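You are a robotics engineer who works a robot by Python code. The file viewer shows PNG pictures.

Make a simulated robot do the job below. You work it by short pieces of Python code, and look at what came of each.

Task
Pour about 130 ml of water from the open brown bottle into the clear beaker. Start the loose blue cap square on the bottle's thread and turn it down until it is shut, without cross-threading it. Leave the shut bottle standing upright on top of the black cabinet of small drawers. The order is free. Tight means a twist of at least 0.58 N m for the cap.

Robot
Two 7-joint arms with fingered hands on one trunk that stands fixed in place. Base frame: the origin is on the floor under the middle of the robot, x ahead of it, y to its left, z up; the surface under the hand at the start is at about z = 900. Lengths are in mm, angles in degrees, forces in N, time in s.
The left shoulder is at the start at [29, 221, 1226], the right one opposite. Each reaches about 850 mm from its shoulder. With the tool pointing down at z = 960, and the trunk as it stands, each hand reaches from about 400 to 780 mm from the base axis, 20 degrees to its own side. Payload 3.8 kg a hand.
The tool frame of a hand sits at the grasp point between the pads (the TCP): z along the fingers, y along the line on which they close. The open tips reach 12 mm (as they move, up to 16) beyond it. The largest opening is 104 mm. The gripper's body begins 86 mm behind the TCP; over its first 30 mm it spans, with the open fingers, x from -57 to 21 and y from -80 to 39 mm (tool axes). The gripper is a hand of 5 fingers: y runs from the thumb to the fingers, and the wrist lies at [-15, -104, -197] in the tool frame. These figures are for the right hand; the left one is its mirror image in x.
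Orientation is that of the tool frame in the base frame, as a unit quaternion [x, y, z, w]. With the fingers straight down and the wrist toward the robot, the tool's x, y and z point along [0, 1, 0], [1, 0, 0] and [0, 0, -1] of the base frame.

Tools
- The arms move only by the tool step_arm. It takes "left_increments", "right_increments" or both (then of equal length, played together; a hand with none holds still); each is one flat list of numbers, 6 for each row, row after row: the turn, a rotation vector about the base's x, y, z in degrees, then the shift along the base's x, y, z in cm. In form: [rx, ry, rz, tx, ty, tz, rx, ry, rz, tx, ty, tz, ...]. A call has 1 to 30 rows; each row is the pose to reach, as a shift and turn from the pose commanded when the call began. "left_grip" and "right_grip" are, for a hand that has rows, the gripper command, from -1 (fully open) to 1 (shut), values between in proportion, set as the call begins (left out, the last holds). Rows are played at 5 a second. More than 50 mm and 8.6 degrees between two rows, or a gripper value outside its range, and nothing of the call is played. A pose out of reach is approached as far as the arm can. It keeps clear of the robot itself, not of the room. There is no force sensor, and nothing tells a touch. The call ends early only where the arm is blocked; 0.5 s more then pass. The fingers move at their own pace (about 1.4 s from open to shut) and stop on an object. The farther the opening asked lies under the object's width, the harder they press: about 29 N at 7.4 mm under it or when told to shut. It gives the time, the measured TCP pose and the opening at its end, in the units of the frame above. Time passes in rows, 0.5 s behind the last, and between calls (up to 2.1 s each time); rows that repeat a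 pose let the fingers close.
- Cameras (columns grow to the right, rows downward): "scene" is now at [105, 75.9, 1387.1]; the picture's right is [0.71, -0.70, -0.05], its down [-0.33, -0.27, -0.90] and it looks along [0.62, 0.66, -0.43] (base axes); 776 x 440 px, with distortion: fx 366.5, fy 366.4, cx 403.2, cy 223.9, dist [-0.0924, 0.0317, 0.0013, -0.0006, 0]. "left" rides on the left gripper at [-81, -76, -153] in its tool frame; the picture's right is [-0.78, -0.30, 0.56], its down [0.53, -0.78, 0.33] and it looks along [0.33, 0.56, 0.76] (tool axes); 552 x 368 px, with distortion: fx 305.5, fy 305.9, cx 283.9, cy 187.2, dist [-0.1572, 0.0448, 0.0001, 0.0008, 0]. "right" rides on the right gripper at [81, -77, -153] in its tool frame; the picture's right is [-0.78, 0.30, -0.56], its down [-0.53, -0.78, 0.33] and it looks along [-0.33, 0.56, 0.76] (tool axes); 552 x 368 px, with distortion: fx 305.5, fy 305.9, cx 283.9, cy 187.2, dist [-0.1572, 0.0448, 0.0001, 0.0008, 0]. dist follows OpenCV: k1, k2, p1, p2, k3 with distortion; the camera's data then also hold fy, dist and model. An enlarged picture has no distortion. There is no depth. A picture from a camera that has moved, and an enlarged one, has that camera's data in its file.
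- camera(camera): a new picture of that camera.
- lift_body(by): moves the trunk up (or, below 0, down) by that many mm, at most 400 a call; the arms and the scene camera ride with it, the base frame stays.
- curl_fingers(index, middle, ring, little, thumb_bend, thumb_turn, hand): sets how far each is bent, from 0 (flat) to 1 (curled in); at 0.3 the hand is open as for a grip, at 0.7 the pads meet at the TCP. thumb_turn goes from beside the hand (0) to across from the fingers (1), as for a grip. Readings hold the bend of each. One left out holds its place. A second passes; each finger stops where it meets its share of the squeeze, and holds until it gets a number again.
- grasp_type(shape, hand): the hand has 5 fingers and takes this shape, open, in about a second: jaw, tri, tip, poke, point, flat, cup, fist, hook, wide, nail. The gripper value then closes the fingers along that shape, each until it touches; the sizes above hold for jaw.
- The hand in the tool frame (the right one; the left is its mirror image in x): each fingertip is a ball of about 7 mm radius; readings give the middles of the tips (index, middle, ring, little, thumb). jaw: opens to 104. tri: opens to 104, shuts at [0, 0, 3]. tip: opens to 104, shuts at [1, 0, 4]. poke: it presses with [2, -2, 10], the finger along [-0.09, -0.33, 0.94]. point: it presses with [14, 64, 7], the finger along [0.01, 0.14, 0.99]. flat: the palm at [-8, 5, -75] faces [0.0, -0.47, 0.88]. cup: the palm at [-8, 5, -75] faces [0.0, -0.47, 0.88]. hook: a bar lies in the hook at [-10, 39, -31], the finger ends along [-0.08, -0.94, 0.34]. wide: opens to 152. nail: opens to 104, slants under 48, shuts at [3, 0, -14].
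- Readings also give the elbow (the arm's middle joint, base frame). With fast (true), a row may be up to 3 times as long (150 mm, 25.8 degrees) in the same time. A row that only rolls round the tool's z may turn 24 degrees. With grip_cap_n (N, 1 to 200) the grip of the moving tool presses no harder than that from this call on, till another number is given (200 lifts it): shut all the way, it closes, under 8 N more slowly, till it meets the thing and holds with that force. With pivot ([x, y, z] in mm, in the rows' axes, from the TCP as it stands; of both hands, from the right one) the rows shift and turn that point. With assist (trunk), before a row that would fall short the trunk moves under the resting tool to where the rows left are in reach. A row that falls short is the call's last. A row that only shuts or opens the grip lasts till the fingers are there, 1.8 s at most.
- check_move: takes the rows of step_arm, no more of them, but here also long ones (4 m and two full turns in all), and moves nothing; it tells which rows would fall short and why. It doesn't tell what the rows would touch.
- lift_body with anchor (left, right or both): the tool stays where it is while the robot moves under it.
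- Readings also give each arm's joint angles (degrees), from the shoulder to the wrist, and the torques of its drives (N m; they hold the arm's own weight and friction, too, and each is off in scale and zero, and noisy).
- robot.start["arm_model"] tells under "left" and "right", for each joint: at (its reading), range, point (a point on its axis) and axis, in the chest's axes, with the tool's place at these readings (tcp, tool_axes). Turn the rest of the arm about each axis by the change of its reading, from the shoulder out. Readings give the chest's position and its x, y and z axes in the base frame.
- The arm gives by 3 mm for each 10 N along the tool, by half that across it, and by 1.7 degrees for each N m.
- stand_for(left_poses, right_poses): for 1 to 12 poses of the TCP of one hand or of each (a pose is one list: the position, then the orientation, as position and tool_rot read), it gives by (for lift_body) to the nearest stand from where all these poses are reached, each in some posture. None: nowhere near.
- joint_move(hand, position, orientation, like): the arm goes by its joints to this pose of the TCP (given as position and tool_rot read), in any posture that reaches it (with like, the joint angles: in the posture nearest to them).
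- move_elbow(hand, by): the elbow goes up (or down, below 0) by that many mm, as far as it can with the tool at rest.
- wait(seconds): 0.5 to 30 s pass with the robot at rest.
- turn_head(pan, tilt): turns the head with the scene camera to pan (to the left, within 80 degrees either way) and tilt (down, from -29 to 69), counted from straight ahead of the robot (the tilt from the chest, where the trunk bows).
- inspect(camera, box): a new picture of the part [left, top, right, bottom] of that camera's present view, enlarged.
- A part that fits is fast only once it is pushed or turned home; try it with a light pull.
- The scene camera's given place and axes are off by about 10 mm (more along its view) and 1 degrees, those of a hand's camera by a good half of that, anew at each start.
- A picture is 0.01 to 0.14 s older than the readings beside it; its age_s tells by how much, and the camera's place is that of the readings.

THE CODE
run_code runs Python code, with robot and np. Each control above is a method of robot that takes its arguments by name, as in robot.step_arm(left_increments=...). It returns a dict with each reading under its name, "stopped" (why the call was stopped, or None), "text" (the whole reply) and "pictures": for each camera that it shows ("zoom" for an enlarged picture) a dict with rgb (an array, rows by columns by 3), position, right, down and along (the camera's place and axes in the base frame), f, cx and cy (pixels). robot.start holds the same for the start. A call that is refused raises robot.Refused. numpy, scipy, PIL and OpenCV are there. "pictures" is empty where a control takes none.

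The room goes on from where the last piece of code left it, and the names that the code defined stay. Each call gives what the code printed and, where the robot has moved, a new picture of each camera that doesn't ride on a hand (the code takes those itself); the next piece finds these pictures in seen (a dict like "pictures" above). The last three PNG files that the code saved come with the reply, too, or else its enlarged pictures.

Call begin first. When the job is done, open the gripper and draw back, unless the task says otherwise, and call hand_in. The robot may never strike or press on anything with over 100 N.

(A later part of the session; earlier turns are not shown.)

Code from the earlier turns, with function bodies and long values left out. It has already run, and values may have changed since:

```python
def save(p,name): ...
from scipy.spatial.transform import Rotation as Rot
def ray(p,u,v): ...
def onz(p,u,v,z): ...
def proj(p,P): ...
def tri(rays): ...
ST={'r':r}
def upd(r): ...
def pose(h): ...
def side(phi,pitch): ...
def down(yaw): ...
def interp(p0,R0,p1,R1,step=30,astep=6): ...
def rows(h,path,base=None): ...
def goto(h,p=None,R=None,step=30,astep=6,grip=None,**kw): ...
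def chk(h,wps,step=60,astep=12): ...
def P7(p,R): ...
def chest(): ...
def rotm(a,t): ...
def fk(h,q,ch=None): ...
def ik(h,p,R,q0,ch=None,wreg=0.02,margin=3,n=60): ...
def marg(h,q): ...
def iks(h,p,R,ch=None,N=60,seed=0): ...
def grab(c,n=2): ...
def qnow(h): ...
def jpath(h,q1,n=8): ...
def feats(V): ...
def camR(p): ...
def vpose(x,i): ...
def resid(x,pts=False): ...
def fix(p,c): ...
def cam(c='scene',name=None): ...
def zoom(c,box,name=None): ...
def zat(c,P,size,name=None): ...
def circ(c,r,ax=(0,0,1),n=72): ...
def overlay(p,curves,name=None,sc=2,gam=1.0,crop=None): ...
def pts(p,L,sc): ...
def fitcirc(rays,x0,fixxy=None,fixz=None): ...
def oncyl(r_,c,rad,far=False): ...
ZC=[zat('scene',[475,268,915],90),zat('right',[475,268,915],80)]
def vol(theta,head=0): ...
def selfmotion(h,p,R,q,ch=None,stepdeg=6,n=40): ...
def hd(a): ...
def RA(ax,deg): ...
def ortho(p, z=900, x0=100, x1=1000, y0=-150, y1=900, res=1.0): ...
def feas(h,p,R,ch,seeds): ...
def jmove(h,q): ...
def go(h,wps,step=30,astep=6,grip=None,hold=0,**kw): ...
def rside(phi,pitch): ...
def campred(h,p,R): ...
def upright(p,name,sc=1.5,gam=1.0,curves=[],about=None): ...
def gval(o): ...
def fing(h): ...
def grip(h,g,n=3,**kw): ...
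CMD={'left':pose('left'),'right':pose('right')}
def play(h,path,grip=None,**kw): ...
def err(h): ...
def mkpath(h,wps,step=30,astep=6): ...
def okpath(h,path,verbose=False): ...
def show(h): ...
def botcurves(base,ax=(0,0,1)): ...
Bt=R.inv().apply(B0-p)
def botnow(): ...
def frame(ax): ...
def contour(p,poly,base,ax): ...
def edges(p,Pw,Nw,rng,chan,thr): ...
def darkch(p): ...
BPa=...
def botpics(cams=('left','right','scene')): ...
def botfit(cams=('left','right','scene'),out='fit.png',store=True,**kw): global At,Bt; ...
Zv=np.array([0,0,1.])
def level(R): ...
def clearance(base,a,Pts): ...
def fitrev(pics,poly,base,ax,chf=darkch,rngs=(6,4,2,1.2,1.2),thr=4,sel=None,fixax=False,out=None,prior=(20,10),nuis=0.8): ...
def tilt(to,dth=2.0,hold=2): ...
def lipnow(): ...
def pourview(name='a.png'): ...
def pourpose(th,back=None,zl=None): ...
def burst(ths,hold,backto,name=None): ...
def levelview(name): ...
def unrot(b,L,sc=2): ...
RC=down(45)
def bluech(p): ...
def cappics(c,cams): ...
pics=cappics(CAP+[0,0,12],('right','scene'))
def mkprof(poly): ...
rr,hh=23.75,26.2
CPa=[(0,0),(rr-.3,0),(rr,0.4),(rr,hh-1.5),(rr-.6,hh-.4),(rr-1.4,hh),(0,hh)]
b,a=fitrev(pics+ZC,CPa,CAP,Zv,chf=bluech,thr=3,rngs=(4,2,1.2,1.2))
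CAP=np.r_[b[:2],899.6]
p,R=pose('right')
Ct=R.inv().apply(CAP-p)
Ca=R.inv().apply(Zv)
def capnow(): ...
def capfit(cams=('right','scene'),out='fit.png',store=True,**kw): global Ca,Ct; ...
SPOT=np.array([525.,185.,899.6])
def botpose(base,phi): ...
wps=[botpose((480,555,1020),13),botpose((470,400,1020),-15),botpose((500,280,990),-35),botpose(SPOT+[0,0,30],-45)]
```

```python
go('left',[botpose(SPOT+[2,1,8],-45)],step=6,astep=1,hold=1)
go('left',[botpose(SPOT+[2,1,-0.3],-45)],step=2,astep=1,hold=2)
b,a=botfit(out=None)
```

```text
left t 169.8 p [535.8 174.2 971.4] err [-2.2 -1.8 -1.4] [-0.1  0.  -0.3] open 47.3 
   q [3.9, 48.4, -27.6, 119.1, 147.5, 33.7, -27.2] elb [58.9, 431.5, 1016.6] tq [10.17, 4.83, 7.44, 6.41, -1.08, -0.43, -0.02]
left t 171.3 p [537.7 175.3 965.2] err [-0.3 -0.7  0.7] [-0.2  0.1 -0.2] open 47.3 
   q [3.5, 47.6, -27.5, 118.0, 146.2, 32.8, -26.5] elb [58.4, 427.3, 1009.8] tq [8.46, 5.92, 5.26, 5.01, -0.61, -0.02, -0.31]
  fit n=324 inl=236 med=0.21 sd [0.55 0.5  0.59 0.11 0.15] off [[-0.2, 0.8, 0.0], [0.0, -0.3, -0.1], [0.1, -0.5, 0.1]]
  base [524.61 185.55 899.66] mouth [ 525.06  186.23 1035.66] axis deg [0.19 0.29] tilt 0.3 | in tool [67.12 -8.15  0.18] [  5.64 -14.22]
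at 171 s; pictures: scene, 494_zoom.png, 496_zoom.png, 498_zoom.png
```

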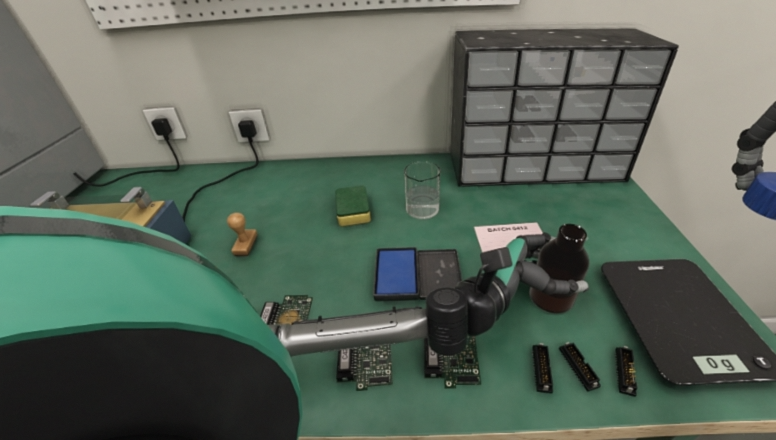

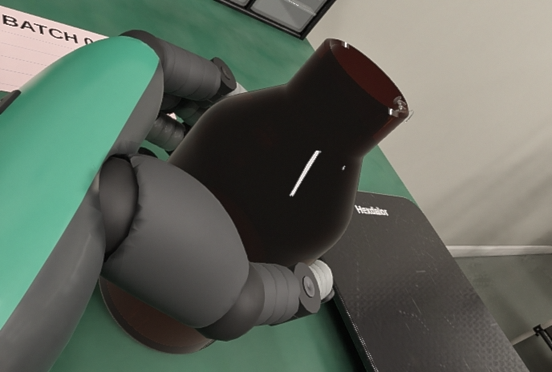

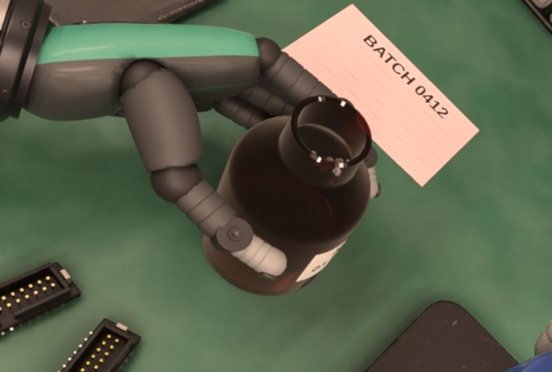

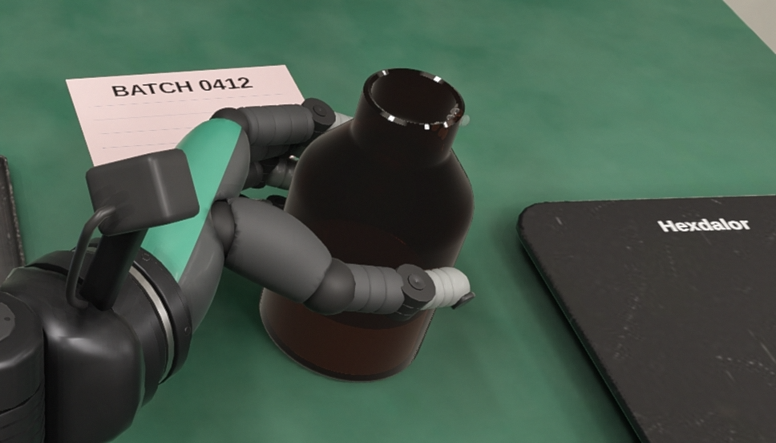

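```python
grip('left',gval(90),n=5)
Bw=np.array([524.6,185.5,899.6])
b,a=fitrev([zoom('left',[140,110,440,350]),zat('right',Bw+[0,0,68],175),zat('scene',Bw+[0,0,68],175)],BPa,Bw,Zv); print(b,np.degrees(a))
Bw=np.r_[b[:2],899.6]
RH=side(-45,10)
go('left',[(Bw+12*hd(-45)+[0,0,66]+np.array([1,1,0]),RH)],step=3,astep=1.5,hold=2)
grip('left',gval(78)); grip('left',1.0,n=8,grip_cap_n=7); grip('left',1.0,n=5,grip_cap_n=200); show('left')
p,R=pose('left'); Bt=R.inv().apply(Bw-p); At=R.inv().apply(Zv)
b,a=botfit(out='fit.png')
```

```text
open 89.6 bend [0.36, 0.35, 0.35, 0.38, 0.36, 0.98] tips [[-6.0, 52.5, 3.7], [11.4, 52.5, 4.0], [28.9, 52.3, 1.0], [42.0, 50.1, -14.4], [-0.1, -52.6, 3.6]]
  fit n=337 inl=251 med=0.27 sd [0.54 0.5  0.6  0.13 0.17] off [[0.2, -0.2, -0.1], [-0.2, 0.1, -0.0], [-0.0, 0.0, 0.1]]
[524.14 184.92 899.51] [ 0.49  0.42 57.29]
left t 175.2 p [532.6 176.5 964.7] err [-1.  -0.9 -0.9] [-0.1  0.  -0. ] open 89.6 
   q [0.7, 46.2, -24.9, 118.1, 146.0, 30.1, -21.1] elb [42.5, 421.2, 1005.4] tq [8.41, 5.95, 5.46, 5.46, -0.53, -0.24, -0.16]
  open 78.8 bend [0.4, 0.4, 0.4, 0.4, 0.4, 0.99] tips [[-5.6, 46.7, 4.2], [11.7, 46.4, 4.3], [27.9, 47.0, 1.1], [41.9, 47.8, -14.3], [-0.2, -46.8, 3.1]]
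  open 57.7 bend [0.49, 0.48, 0.46, 0.49, 0.48, 1.0] tips [[-6.2, 34.0, 3.7], [11.4, 35.8, 3.9], [27.8, 39.7, -0.1], [42.0, 36.1, -12.2], [-0.1, -38.5, 3.3]]
  open 50.8 bend [0.5, 0.49, 0.46, 0.49, 0.54, 0.99] tips [[-5.8, 34.3, 3.9], [11.1, 35.0, 4.8], [27.0, 37.0, 0.5], [42.0, 36.1, -12.2], [-1.6, -36.6, 2.8]]
left t 179.8 p [532.8 176.5 964.3] err [-0.8 -0.9 -1.3] [ 0.  -0.1 -0.1] open 50.8 
   q [0.7, 46.1, -24.9, 118.0, 145.8, 30.0, -21.2] elb [42.5, 421.2, 1005.4] tq [8.32, 4.76, 5.58, 5.5, -0.55, -0.28, -0.05]
  fit n=320 inl=240 med=0.19 sd [0.54 0.49 0.58 0.12 0.16] off [[0.3, 0.1, -0.1], [-0.0, -0.1, -0.1], [-0.2, -0.0, 0.1]]
  base [523.03 184.46 900.48] mouth [ 523.94  187.61 1036.44] axis deg [0.38 1.33] tilt 1.4 | in tool [65.02 -1.39 -1.31] [  1.29 -10.57]
at 180 s; pictures: scene, fit.png
```

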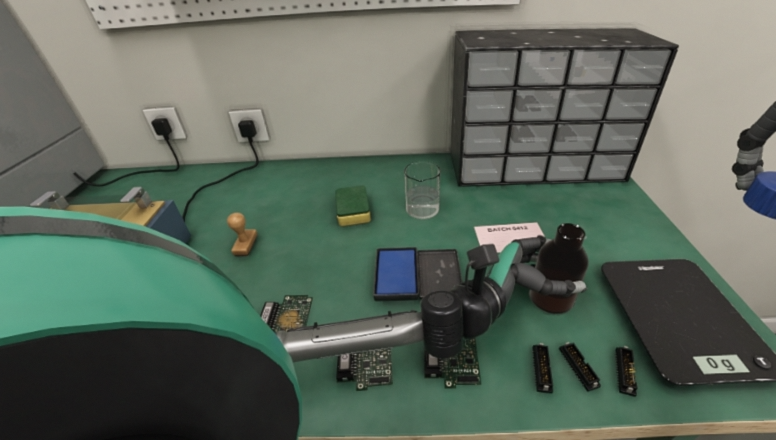

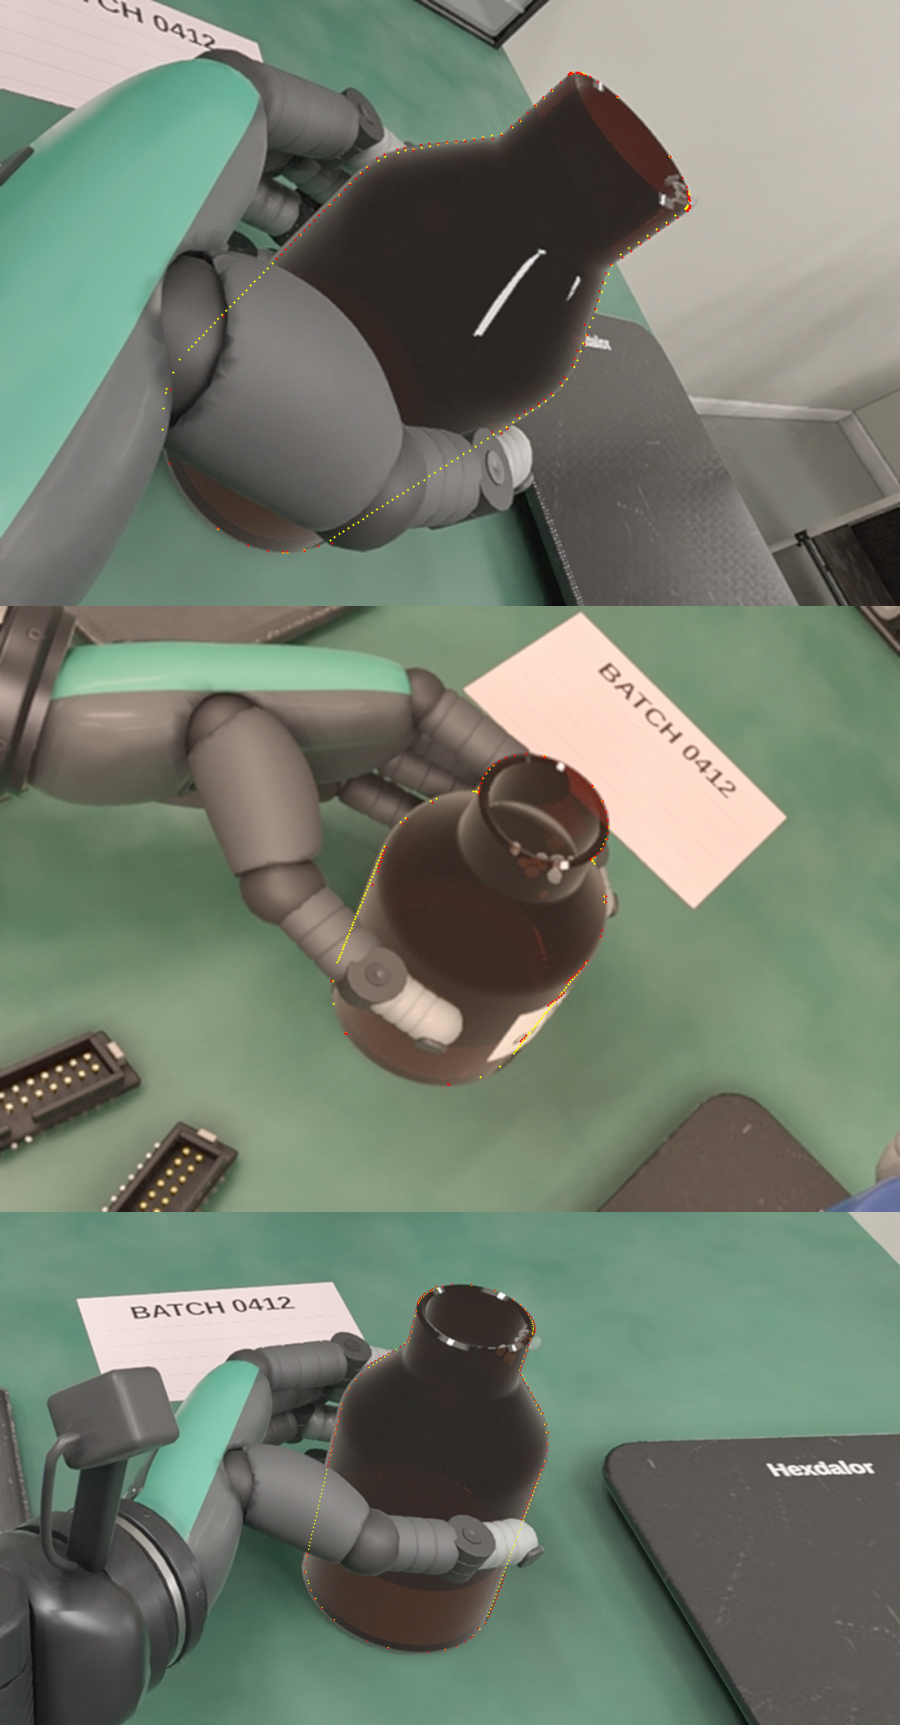

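```python
p0,R0=CMD['left']; dR=RA([1,-0.1,0],0.9); go('left',[(b+dR.apply(p0-b)+[0,0,-1.5],dR*R0)],step=1,astep=0.5,hold=2)
b,a=botfit(out=None); MO=b+136*a
Ct=np.array([-0.5,0.3,17.5]); Ca=np.array([0,0,-1.])
def cappose(base,yaw,ax=Zv):
    R=down(yaw); a0=R.apply(Ca); v=np.cross(a0,ax); s=np.linalg.norm(v)
    if s>1e-9: R=Rot.from_rotvec(v/s*np.arcsin(s))*R
    return np.array(base,float)-R.apply(Ct),R
for y in (95,105,115): print(y,okpath('right',mkpath('right',[cappose(MO+[0,0,80],y),cappose(MO+[0,0,-20],y)])))
for y in (-10,-20,-30,-40): print(y,okpath('right',mkpath('right',[cappose(MO+[0,0,80],90),cappose(MO+[0,0,-10],90)]+[cappose(MO+[0,0,-20],yy) for yy in (45,0,y)])))
```

```text
left t 180.8 p [533.  176.8 964.8] err [-0.5  0.4  0.8] [ 0.2 -0.1 -0.1] open 50.2 
   q [1.0, 46.1, -25.3, 117.8, 145.4, 30.2, -21.8] elb [46.2, 425.8, 1006.6] tq [6.7, 5.9, 4.64, 4.15, -0.32, 0.04, -0.15]
  fit n=317 inl=230 med=0.23 sd [0.54 0.5  0.59 0.13 0.19] off [[-0.1, 0.2, 0.0], [0.2, 0.1, 0.1], [-0.0, -0.3, -0.1]]
  base [523.37 185.14 899.28] mouth [ 524.91  186.28 1035.27] axis deg [0.65 0.48] tilt 0.8 | in tool [66.71 -2.   -0.37] [  1.73 -10.48]
95 True
right hand would fall short: row 8 (row 8: joint 2 at its end (1 is at the shoulder); short by 3.0 mm and 1.0 degrees; another posture of the arm reaches the last pose; with assist the robot looks for a place from which the rows are in reach)
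right fingertips at the last pose, as now bent (base frame): [[509.0, 206.0, 1028.0], [527.0, 211.0, 1028.0], [549.0, 188.0, 1098.0], [561.0, 189.0, 1103.0], [532.0, 156.0, 1029.0]]
105 False
right hand would fall short: row 9, 10, 11, 12, 13, 14 (row 9: joint 2 at its end (1 is at the shoulder); short by 6.0 mm and 2.0 degrees; the last pose is in reach with the trunk moved by -100.0 mm; with assist the robot looks for a place from which the rows are in reach)
right fingertips at the last pose, as now bent (base frame): [[506.0, 203.0, 1028.0], [522.0, 211.0, 1028.0], [548.0, 192.0, 1098.0], [560.0, 195.0, 1103.0], [537.0, 158.0, 1029.0]]
115 False
-10 True
-20 True
-30 True
right hand would fall short: row 29, 30 (row 29: joint 2 at its end (1 is at the shoulder); short by 1.0 mm and 6.0 degrees; no clear posture reaches the last pose from here; it does with the tool turned by [11.0, -10.0, 0.0] degrees about the base axes; with assist the robot looks for a place from which the rows are in reach)
right fingertips at the last pose, as now bent (base frame): [[549.0, 178.0, 1028.0], [537.0, 164.0, 1028.0], [506.0, 170.0, 1098.0], [496.0, 162.0, 1103.0], [502.0, 206.0, 1029.0]]
-40 False
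at 181 s; pictures: scene, 519_zoom.png, 521_zoom.png, 523_zoom.png
```

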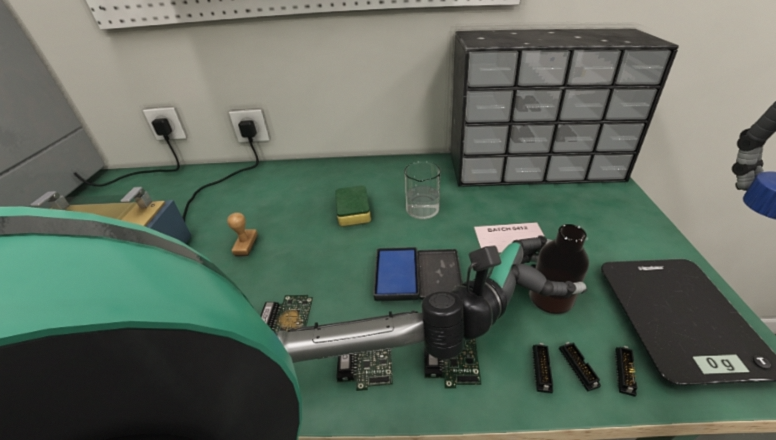

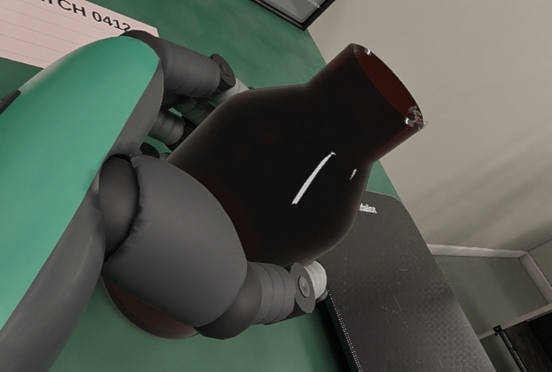

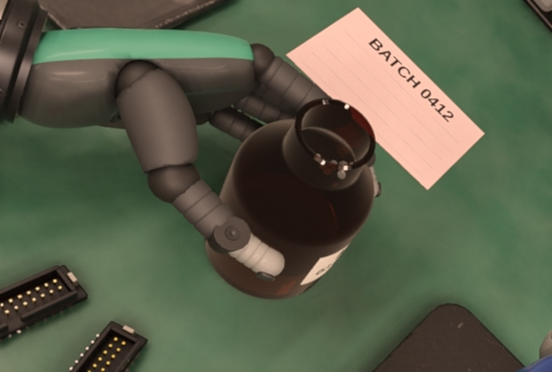

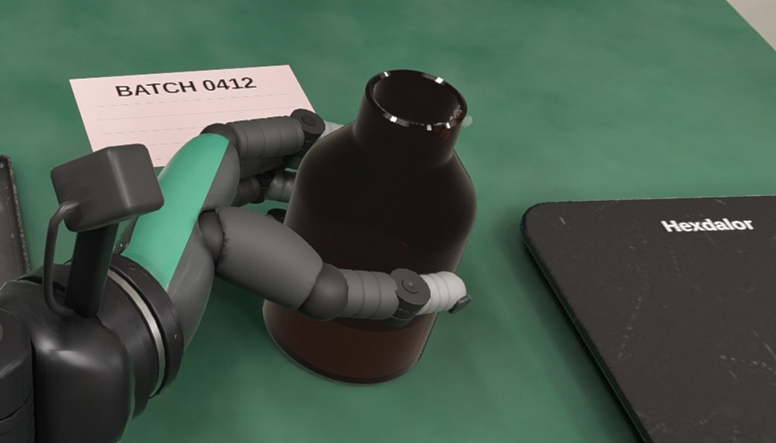

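```python
MO=np.array([524.5,185.6,1035.6])
go('right',[cappose(MO+[0,-40,80],80),cappose(MO+[0,0,50],92)],step=25,astep=5)
go('right',[cappose(MO+[0,0,12],92)],step=8,hold=3); fing('right')
cb,ca=capfit(cams=('left','right','scene'),out='fit.png')
cam('left','a.png'); zat('scene',MO,130,'b.png');
```

```text
right t 183.8 p [ 523.2  185.6 1101.6] err [-0.8  0.3 -1.5] [-0.1 -0.2 -0.2] open 38.4 
   q [96.3, -8.8, -74.9, 42.4, 104.9, -73.6, -42.5] elb [313.6, -147.3, 1238.8] tq [17.27, -0.08, 5.53, 0.6, 0.46, 0.62, 0.04]
right t 185.4 p [ 524.3  183.9 1064.9] err [ 0.3 -1.4 -0.2] [-0.1 -0.1 -0.3] open 38.4 
   q [96.2, -6.7, -84.3, 45.1, 112.3, -67.4, -43.9] elb [316.5, -156.5, 1233.2] tq [16.9, 0.73, 6.0, 0.02, 0.53, 0.57, -0.01]
  open 38.4 bend [0.57, 0.57, 1.0, 1.0, 0.55, 1.0] tips [[10.2, 23.6, 3.7], [-8.4, 23.8, 3.5], [-25.1, -4.3, -65.5], [-37.6, -6.2, -71.0], [0.2, -30.3, 3.0]]
  fit n=570 inl=555 med=0.12 sd [0.53 0.48 0.55 0.21 0.45] off [[0.9, -0.2, 0.8], [-1.4, -0.1, -0.5], [0.5, 0.3, -0.3]]
  cap base [ 526.44  183.13 1046.06] axis deg [-0.27 -0.48] tilt 0.6 | in tool [-2.08 -0.8  18.85] [ 0.17 -0.59]
at 185 s; pictures: scene, fit.png, a.png, b.png
```

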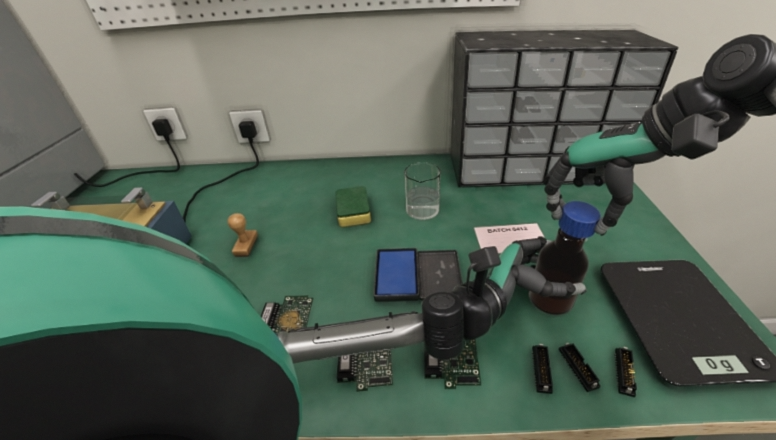

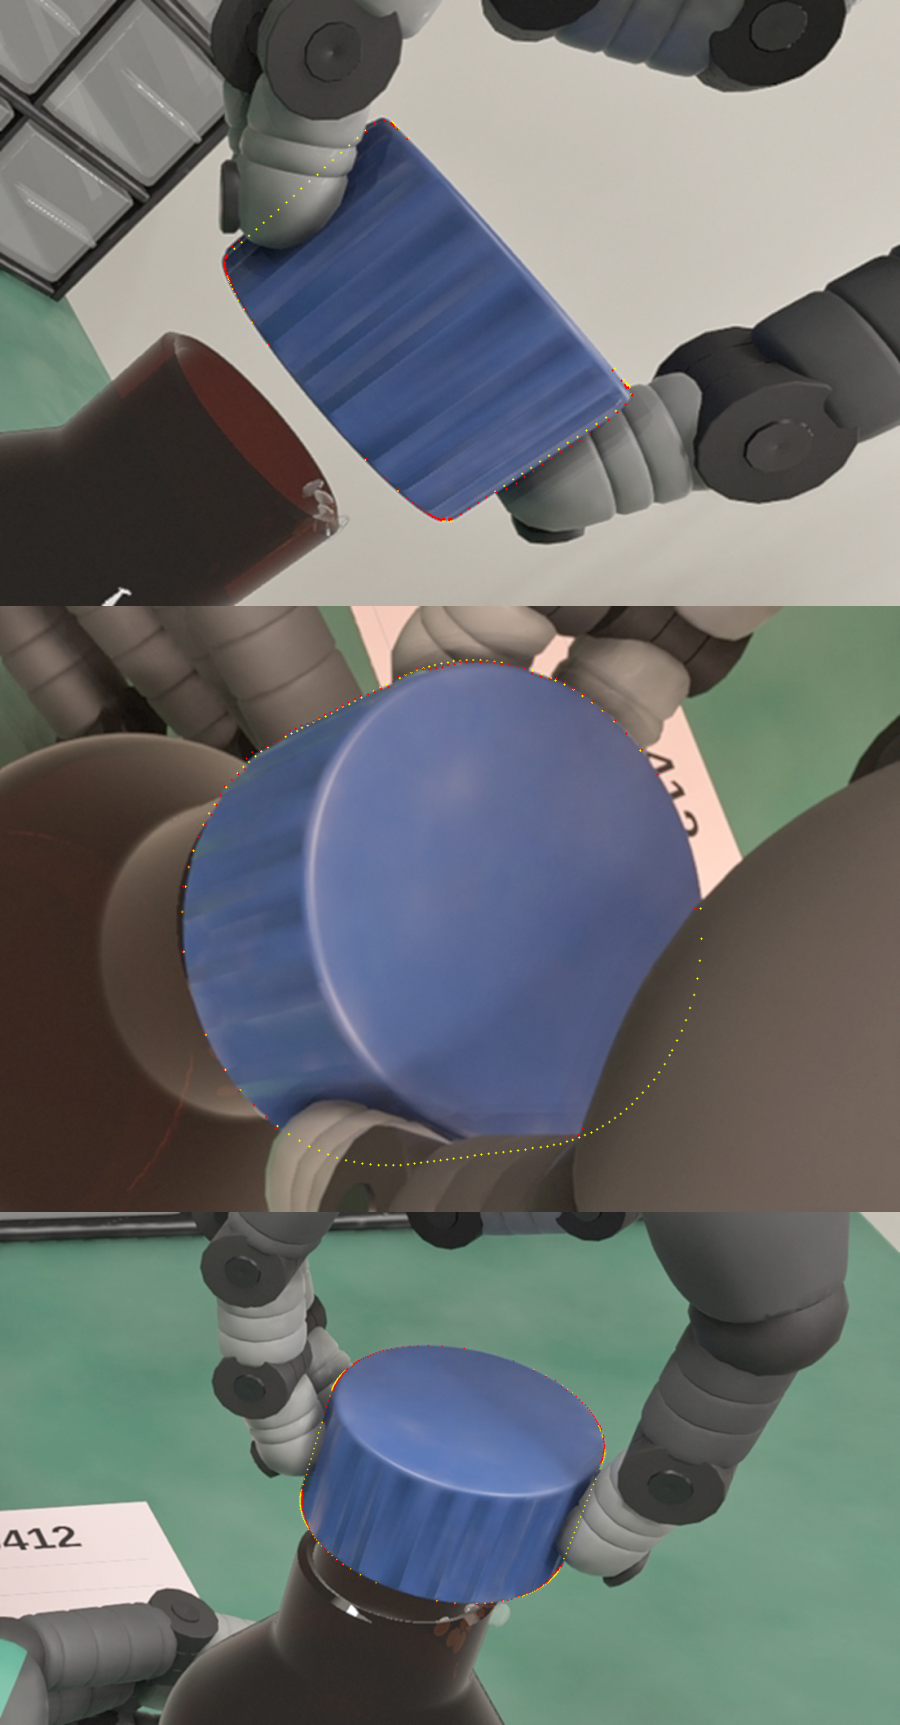

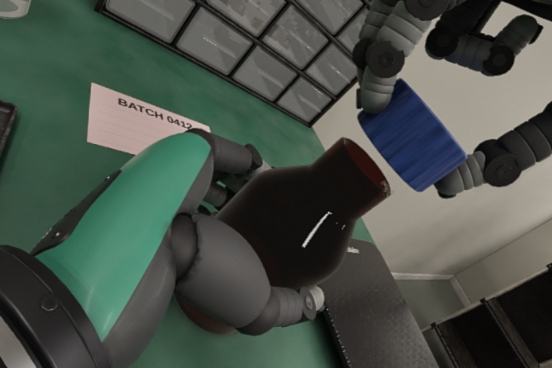

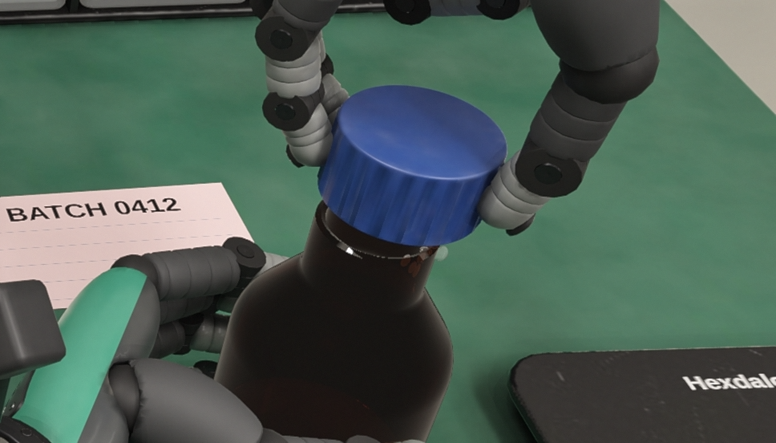

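```python
def fit2d(p,poly,base,ax,chf,thr,sel=None,rngs=(2.5,1.5,0.9)):
    # lateral shift (perpendicular to the view ray) only
    base=np.array(base,float).copy(); ch=chf(p); v=base+ax*poly[-1][1]*0.9-p['position']; E2=frame(v)[:,:2]
    for rg in rngs:
        P,N,F=contour(p,poly,base,ax); Pw=base+P@F.T; Nw=N@F.T; d,ok,E=edges(p,Pw,Nw,rg,ch,thr)
        if sel: ok&=sel(P)
        A=(Nw@E2)[ok];b=d[ok];x=np.zeros(2)
        for it in range(10):
            e=b-A@x; w=1/(1+(e/max(0.3,rg/2*0.7**it))**2)**2; Hs=A.T@(A*w[:,None])+1e-2*np.eye(2); x=np.linalg.solve(Hs,A.T@(w*b))
        base+=E2@x
    return base,E2,Hs
def relcap(verbose=True):
    cb,ca=capnow(); bb=MO-136*Zv; A=np.zeros((3,3));y=np.zeros(3)
    for k in ('left','scene','right'):
        p=zat(k,MO+[0,0,-5],125)
        c,E2,Hc=fit2d(p,CPa,cb,ca,bluech,3); b,E3,Hb=fit2d(p,BPa,bb,Zv,darkch,4,sel=lambda P:P[:,2]>70)
        d=c-(b+136*Zv); Cv=E2@(np.linalg.inv(Hc))@E2.T+E3@np.linalg.inv(Hb)@E3.T; Cv=E2.T@Cv@E2+0.04*np.eye(2); W=E2@np.linalg.inv(Cv)@E2.T
        A+=W;y+=W@d
        if verbose: print('   ',k,'cap shift',c-cb,'bottle shift',b-bb,'rel',d,'sd',np.sqrt(np.diag(Cv)))
    d=np.linalg.solve(A,y); print('  cap base rel. mouth',d,'sd',np.sqrt(np.diag(np.linalg.inv(A)))); return d
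d=relcap()
b,a=botfit(out=None,store=False)
```

```text
left cap shift [-0.09 -0.35  0.63] bottle shift [ 0.04  0.62 -0.34] rel [ 1.82 -3.44 11.42] sd [0.35 0.3 ]
    scene cap shift [-0.03  0.19  0.03] bottle shift [0.03 0.13 0.07] rel [ 1.88 -2.41 10.41] sd [0.55 0.36]
    right cap shift [-1.59  0.08 -0.81] bottle shift [-1.18 -0.62 -0.72] rel [ 1.53 -1.78 10.36] sd [0.62 0.95]
  cap base rel. mouth [ 0.3  -2.94 11.48] sd [0.43 0.21 0.31]
  fit n=277 inl=223 med=0.18 sd [0.55 0.48 0.65 0.13 0.25] off [[-0.5, 0.7, -0.3], [0.5, -0.2, -0.0], [0.1, -0.4, 0.3]]
  base [523.87 184.84 899.92] mouth [ 522.49  186.25 1035.9 ] axis deg [-0.58  0.6 ] tilt 0.8 | in tool [66.26 -1.89  0.03] [  0.85 -11.21]
at 185 s; pictures: 552_zoom.png, 554_zoom.png, 556_zoom.png
```

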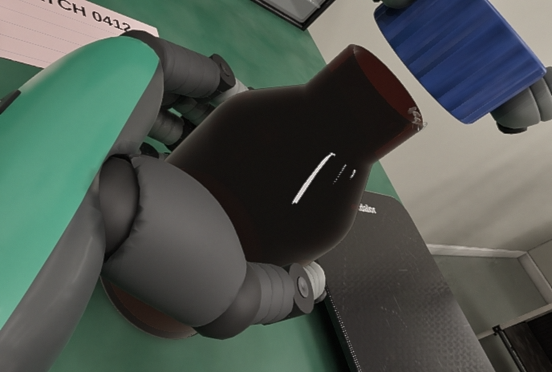

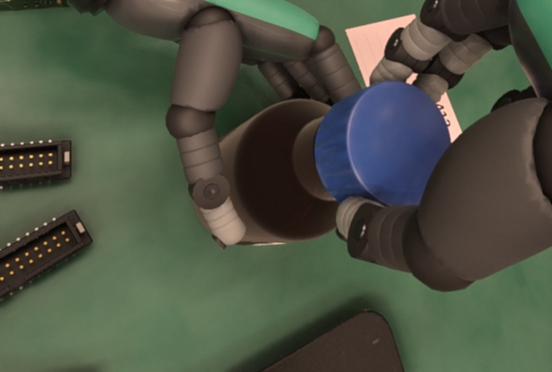

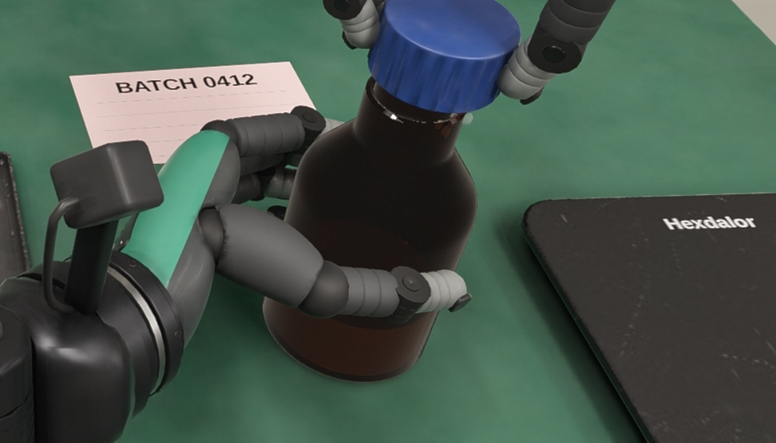

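```python
def nudge(h,dp,step=2,hold=2,**kw): return go(h,[(CMD[h][0]+np.array(dp,float),None)],step=step,hold=hold,**kw)
nudge('right',[-0.6,2.9,-8.0])
cb,ca=capfit(cams=('left','right','scene'),out=None); d=relcap()
upright(zat('left',MO+[0,0,5],90),'a.png',about=MO); zat('scene',MO,90,'b.png');
```

```text
right t 186.9 p [ 523.8  187.6 1057.1] err [ 0.4 -0.6  0. ] [-0.1 -0.1 -0.3] open 38.4 
   q [95.4, -7.2, -84.4, 44.7, 111.7, -66.8, -44.1] elb [317.0, -156.1, 1226.8] tq [17.28, 0.68, 6.06, 0.14, 0.56, 0.56, -0.01]
  fit n=562 inl=552 med=0.12 sd [0.54 0.49 0.55 0.25 0.46] off [[0.5, -0.5, 0.7], [-0.8, -0.6, -0.6], [0.3, 1.1, -0.1]]
  cap base [ 525.82  185.65 1038.2 ] axis deg [-0.29 -0.54] tilt 0.6 | in tool [-1.92 -1.98 18.91] [ 0.19 -0.65]
    left cap shift [-0.13 -0.71  0.52] bottle shift [-0.22 -0.5  -0.33] rel [ 1.41 -0.17  3.45] sd [0.63 0.32]
    scene cap shift [-0.15  1.    0.16] bottle shift [0.   0.11 0.04] rel [1.17 0.94 2.72] sd [0.55 0.36]
    right cap shift [-1.04 -0.57 -0.84] bottle shift [-0.34 -2.06 -0.97] rel [0.62 1.53 2.72] sd [0.63 0.87]
  cap base rel. mouth [-0.55  0.4   3.8 ] sd [0.48 0.23 0.5 ]
at 187 s; pictures: scene, a.png, b.png
```

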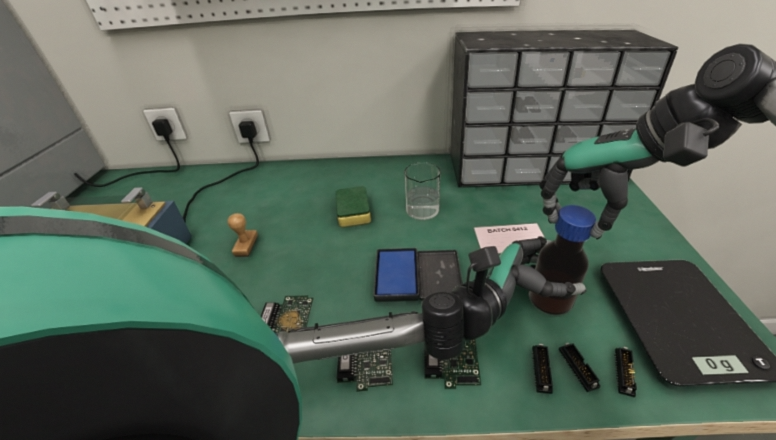

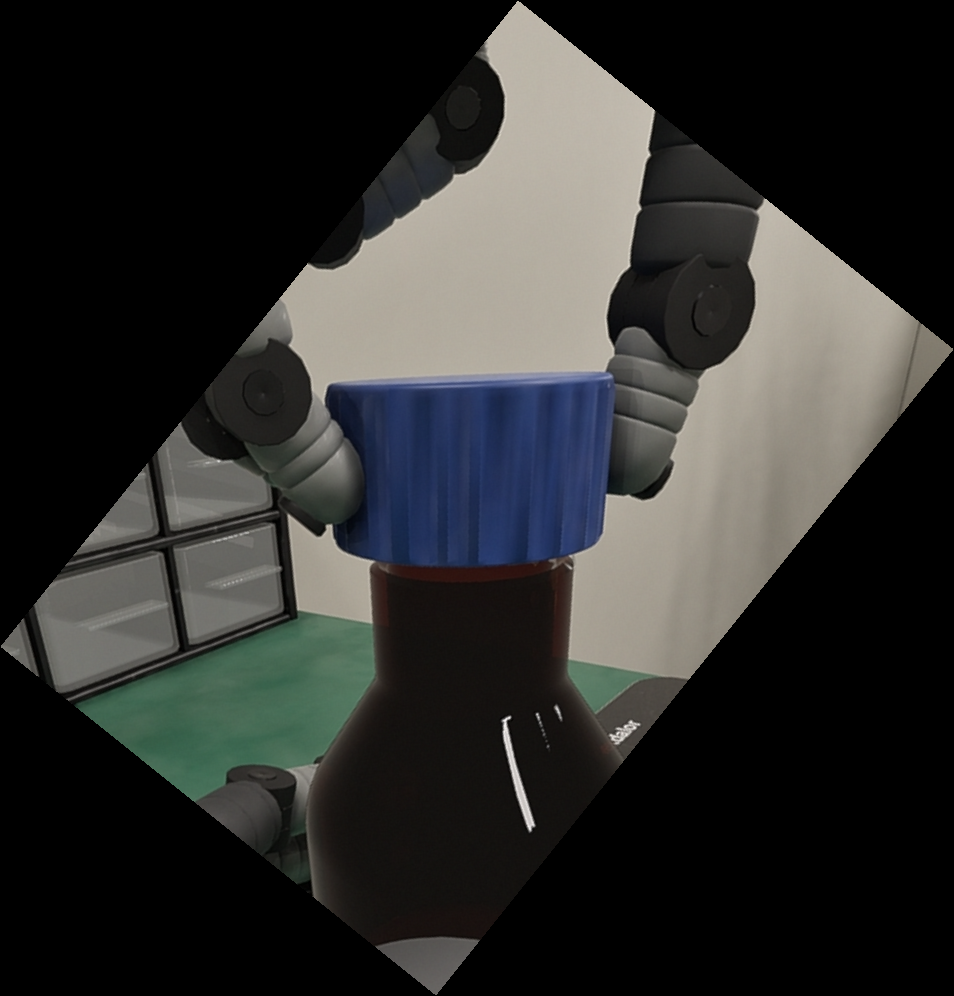

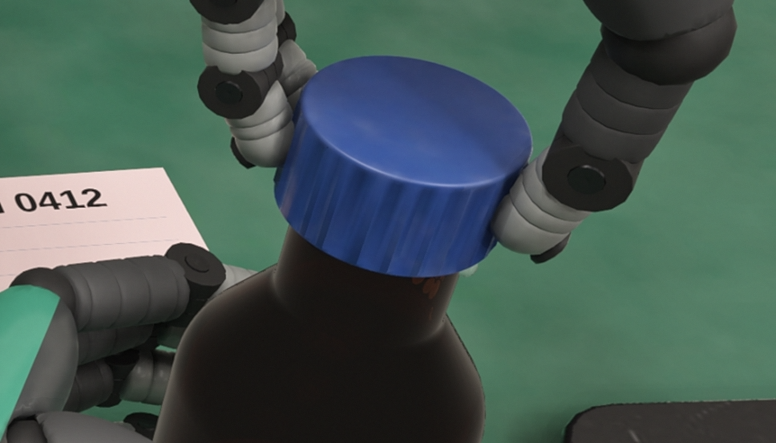

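```python
p0,R0=CMD['right']; dR=Rot.from_rotvec(np.radians([-0.5,0.25,0])); go('right',[(cb+dR.apply(p0-cb)+[0.2,-0.3,0],dR*R0)],hold=1)
import io,contextlib
def quiet(f,*a,**k):
    with contextlib.redirect_stdout(io.StringIO()): return f(*a,**k)
def status(tag=''):
    cb,ca=quiet(capfit,cams=('left','right','scene'),out=None); r=ST['r']
    print(tag,'cmd z %.1f'%CMD['right'][0][2],'tcp',pose('right')[0],'cap',cb.round(1),'tilt',np.degrees(ca[:2]).round(1),'Ct',Ct.round(1),'op',r['right_opening'],'tq',r['right_joint torques'],'Ltq',r['left_joint torques'][:1],r['left_joint torques'][4])
    return cb,ca
status()
for i in range(8):
    quiet(nudge,'right',[0,0,-2],hold=1); cb,ca=status(i)
    if cb[2]-(CMD['right'][0][2]-18.9)>1.8: print('contact'); break
upright(zat('left',MO+[0,0,5],90),'a.png',about=MO); zat('scene',MO,90,'b.png');
```

```text
right t 187.5 p [ 524.5  188.6 1056.1] err [ 0.8  0.6 -1. ] [ 0.  -0.  -0.2] open 38.4 
   q [95.5, -8.1, -84.4, 43.2, 112.0, -67.5, -44.5] elb [314.2, -149.3, 1228.7] tq [17.69, 0.64, 5.78, 0.48, 0.47, 0.51, 0.02]
 cmd z 1057.1 tcp [ 524.5  188.6 1056.1] cap [ 526.1  187.2 1038.4] tilt [ 0.4 -0.2] Ct [-1.6 -1.3 17.7] op 38.4 tq [17.69, 0.64, 5.78, 0.48, 0.47, 0.51, 0.02] Ltq [6.35] -0.23
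0 cmd z 1055.1 tcp [ 524.1  188.4 1055.2] cap [ 526.1  186.5 1036.8] tilt [ 0.3 -0.2] Ct [-1.9 -1.8 18.5] op 38.4 tq [16.61, 0.61, 5.75, 0.16, 0.43, 0.61, 0.02] Ltq [6.04] -0.34
1 cmd z 1053.1 tcp [ 523.7  187.3 1052.3] cap [ 525.4  186.5 1034.5] tilt [ 0.3 -0.2] Ct [-1.7 -0.7 17.8] op 38.4 tq [17.11, 0.62, 5.98, 0.22, 0.51, 0.63, -0.01] Ltq [6.07] -0.25
2 cmd z 1051.1 tcp [ 523.7  187.8 1052.2] cap [ 525.9  186.6 1033.3] tilt [1.7 0.9] Ct [-2.2 -1.1 18.9] op 37.0 tq [16.26, 0.07, 5.08, -0.09, 0.21, 0.37, -0.01] Ltq [6.27] -0.34
3 cmd z 1049.1 tcp [ 523.7  188.  1048.3] cap [ 525.6  186.5 1029.9] tilt [1.6 0.5] Ct [-1.9 -1.3 18.4] op 38.2 tq [17.48, 0.35, 5.94, 0.5, 0.55, 0.72, 0.01] Ltq [6.14] -0.33
4 cmd z 1047.1 tcp [ 523.6  187.6 1047.1] cap [ 525.2  186.6 1028.9] tilt [0.3 0.9] Ct [-1.6 -0.9 18.2] op 37.9 tq [16.52, 0.32, 5.82, 0.23, 0.46, 0.7, 0.0] Ltq [5.58] -0.35
5 cmd z 1045.1 tcp [ 524.5  186.7 1045.2] cap [ 525.4  185.3 1026.7] tilt [0.8 0.9] Ct [-0.9 -1.3 18.5] op 37.9 tq [17.07, 0.56, 5.86, 0.3, 0.41, 0.72, -0.03] Ltq [5.67] -0.33
6 cmd z 1043.1 tcp [ 522.5  186.1 1041.9] cap [ 526.1  185.3 1024.5] tilt [0.3 0.9] Ct [-3.6 -0.8 17.4] op 37.9 tq [16.96, 0.45, 5.92, 0.12, 0.49, 0.62, -0.02] Ltq [5.36] -0.36
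7 cmd z 1041.1 tcp [ 524.7  186.8 1039.9] cap [ 525.9  186.  1022.3] tilt [0.4 0.9] Ct [-1.2 -0.7 17.6] op 37.9 tq [16.76, 0.25, 5.59, 0.28, 0.45, 0.73, 0.04] Ltq [5.54] -0.34
at 192 s; pictures: scene, a.png, b.png
```

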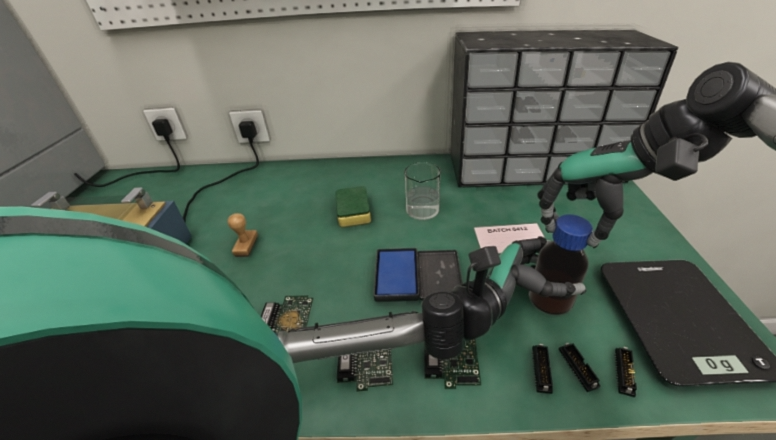

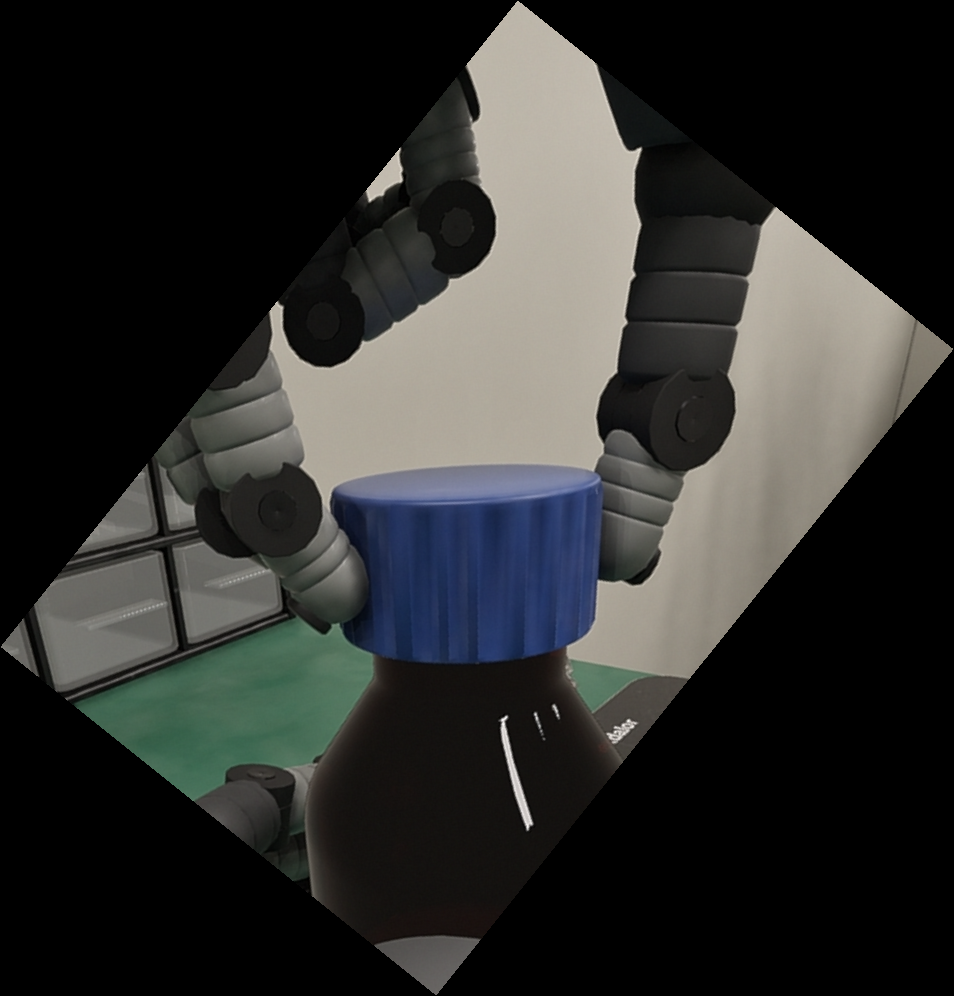

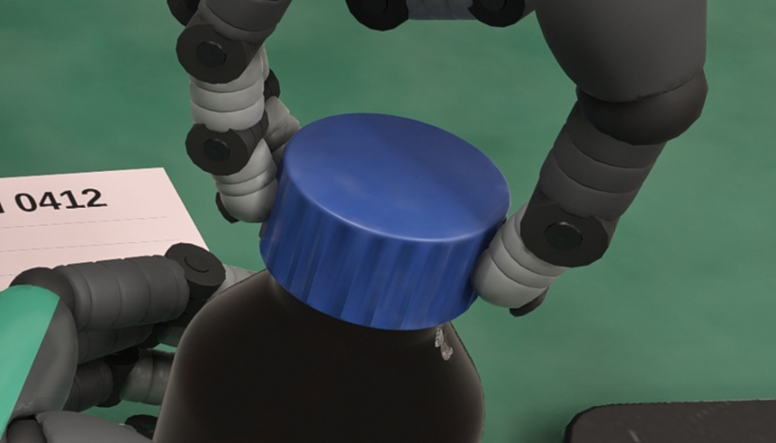

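```python
p0,R0=CMD['right']; dR=Rot.from_rotvec(np.radians([0.5,-0.2,0])); go('right',[(cb+dR.apply(p0-cb),dR*R0)],hold=1)
for i in range(6):
    quiet(nudge,'right',[0,0,-1.5],hold=1); cb,ca=status(i)
    if cb[2]-(CMD['right'][0][2]-18.7)>1.5: print('contact'); break
upright(zat('left',MO+[0,0,5],90),'a.png',about=MO); zat('scene',MO,90,'b.png');
```

```text
right t 193.2 p [ 524.5  186.6 1039.5] err [ 0.9 -1.3 -1.6] [-0.1 -0.1 -0.3] open 37.9 
   q [93.7, -7.1, -84.7, 44.9, 110.8, -65.7, -44.6] elb [315.9, -156.3, 1221.5] tq [16.91, 0.48, 6.04, 0.41, 0.49, 0.62, 0.02]
0 cmd z 1039.6 tcp [ 522.6  187.5 1038.5] cap [ 526.   185.8 1021. ] tilt [-0.3  0.4] Ct [-3.3 -1.8 17.5] op 37.9 tq [16.98, 0.34, 5.8, 0.33, 0.5, 0.63, -0.03] Ltq [5.89] -0.4
1 cmd z 1038.1 tcp [ 523.5  187.8 1037.8] cap [ 525.6  185.3 1019. ] tilt [-0.2  0.4] Ct [-2.  -2.5 18.8] op 37.9 tq [17.28, 0.37, 6.05, 0.1, 0.45, 0.65, 0.01] Ltq [5.91] -0.32
2 cmd z 1036.6 tcp [ 523.5  188.  1037.3] cap [ 524.8  185.8 1018.1] tilt [-0.5  0.5] Ct [-1.3 -2.2 19.2] op 37.9 tq [17.46, -0.01, 5.96, -0.02, 0.31, 1.07, -0.03] Ltq [6.0] -0.38
3 cmd z 1035.1 tcp [ 523.2  188.4 1037.1] cap [ 524.7  185.8 1018.2] tilt [-0.6  0.4] Ct [-1.4 -2.7 18.9] op 36.7 tq [15.0, -0.23, 5.09, -0.31, 0.04, 0.87, -0.15] Ltq [6.22] -0.39
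contact
at 196 s; pictures: scene, a.png, b.png
```

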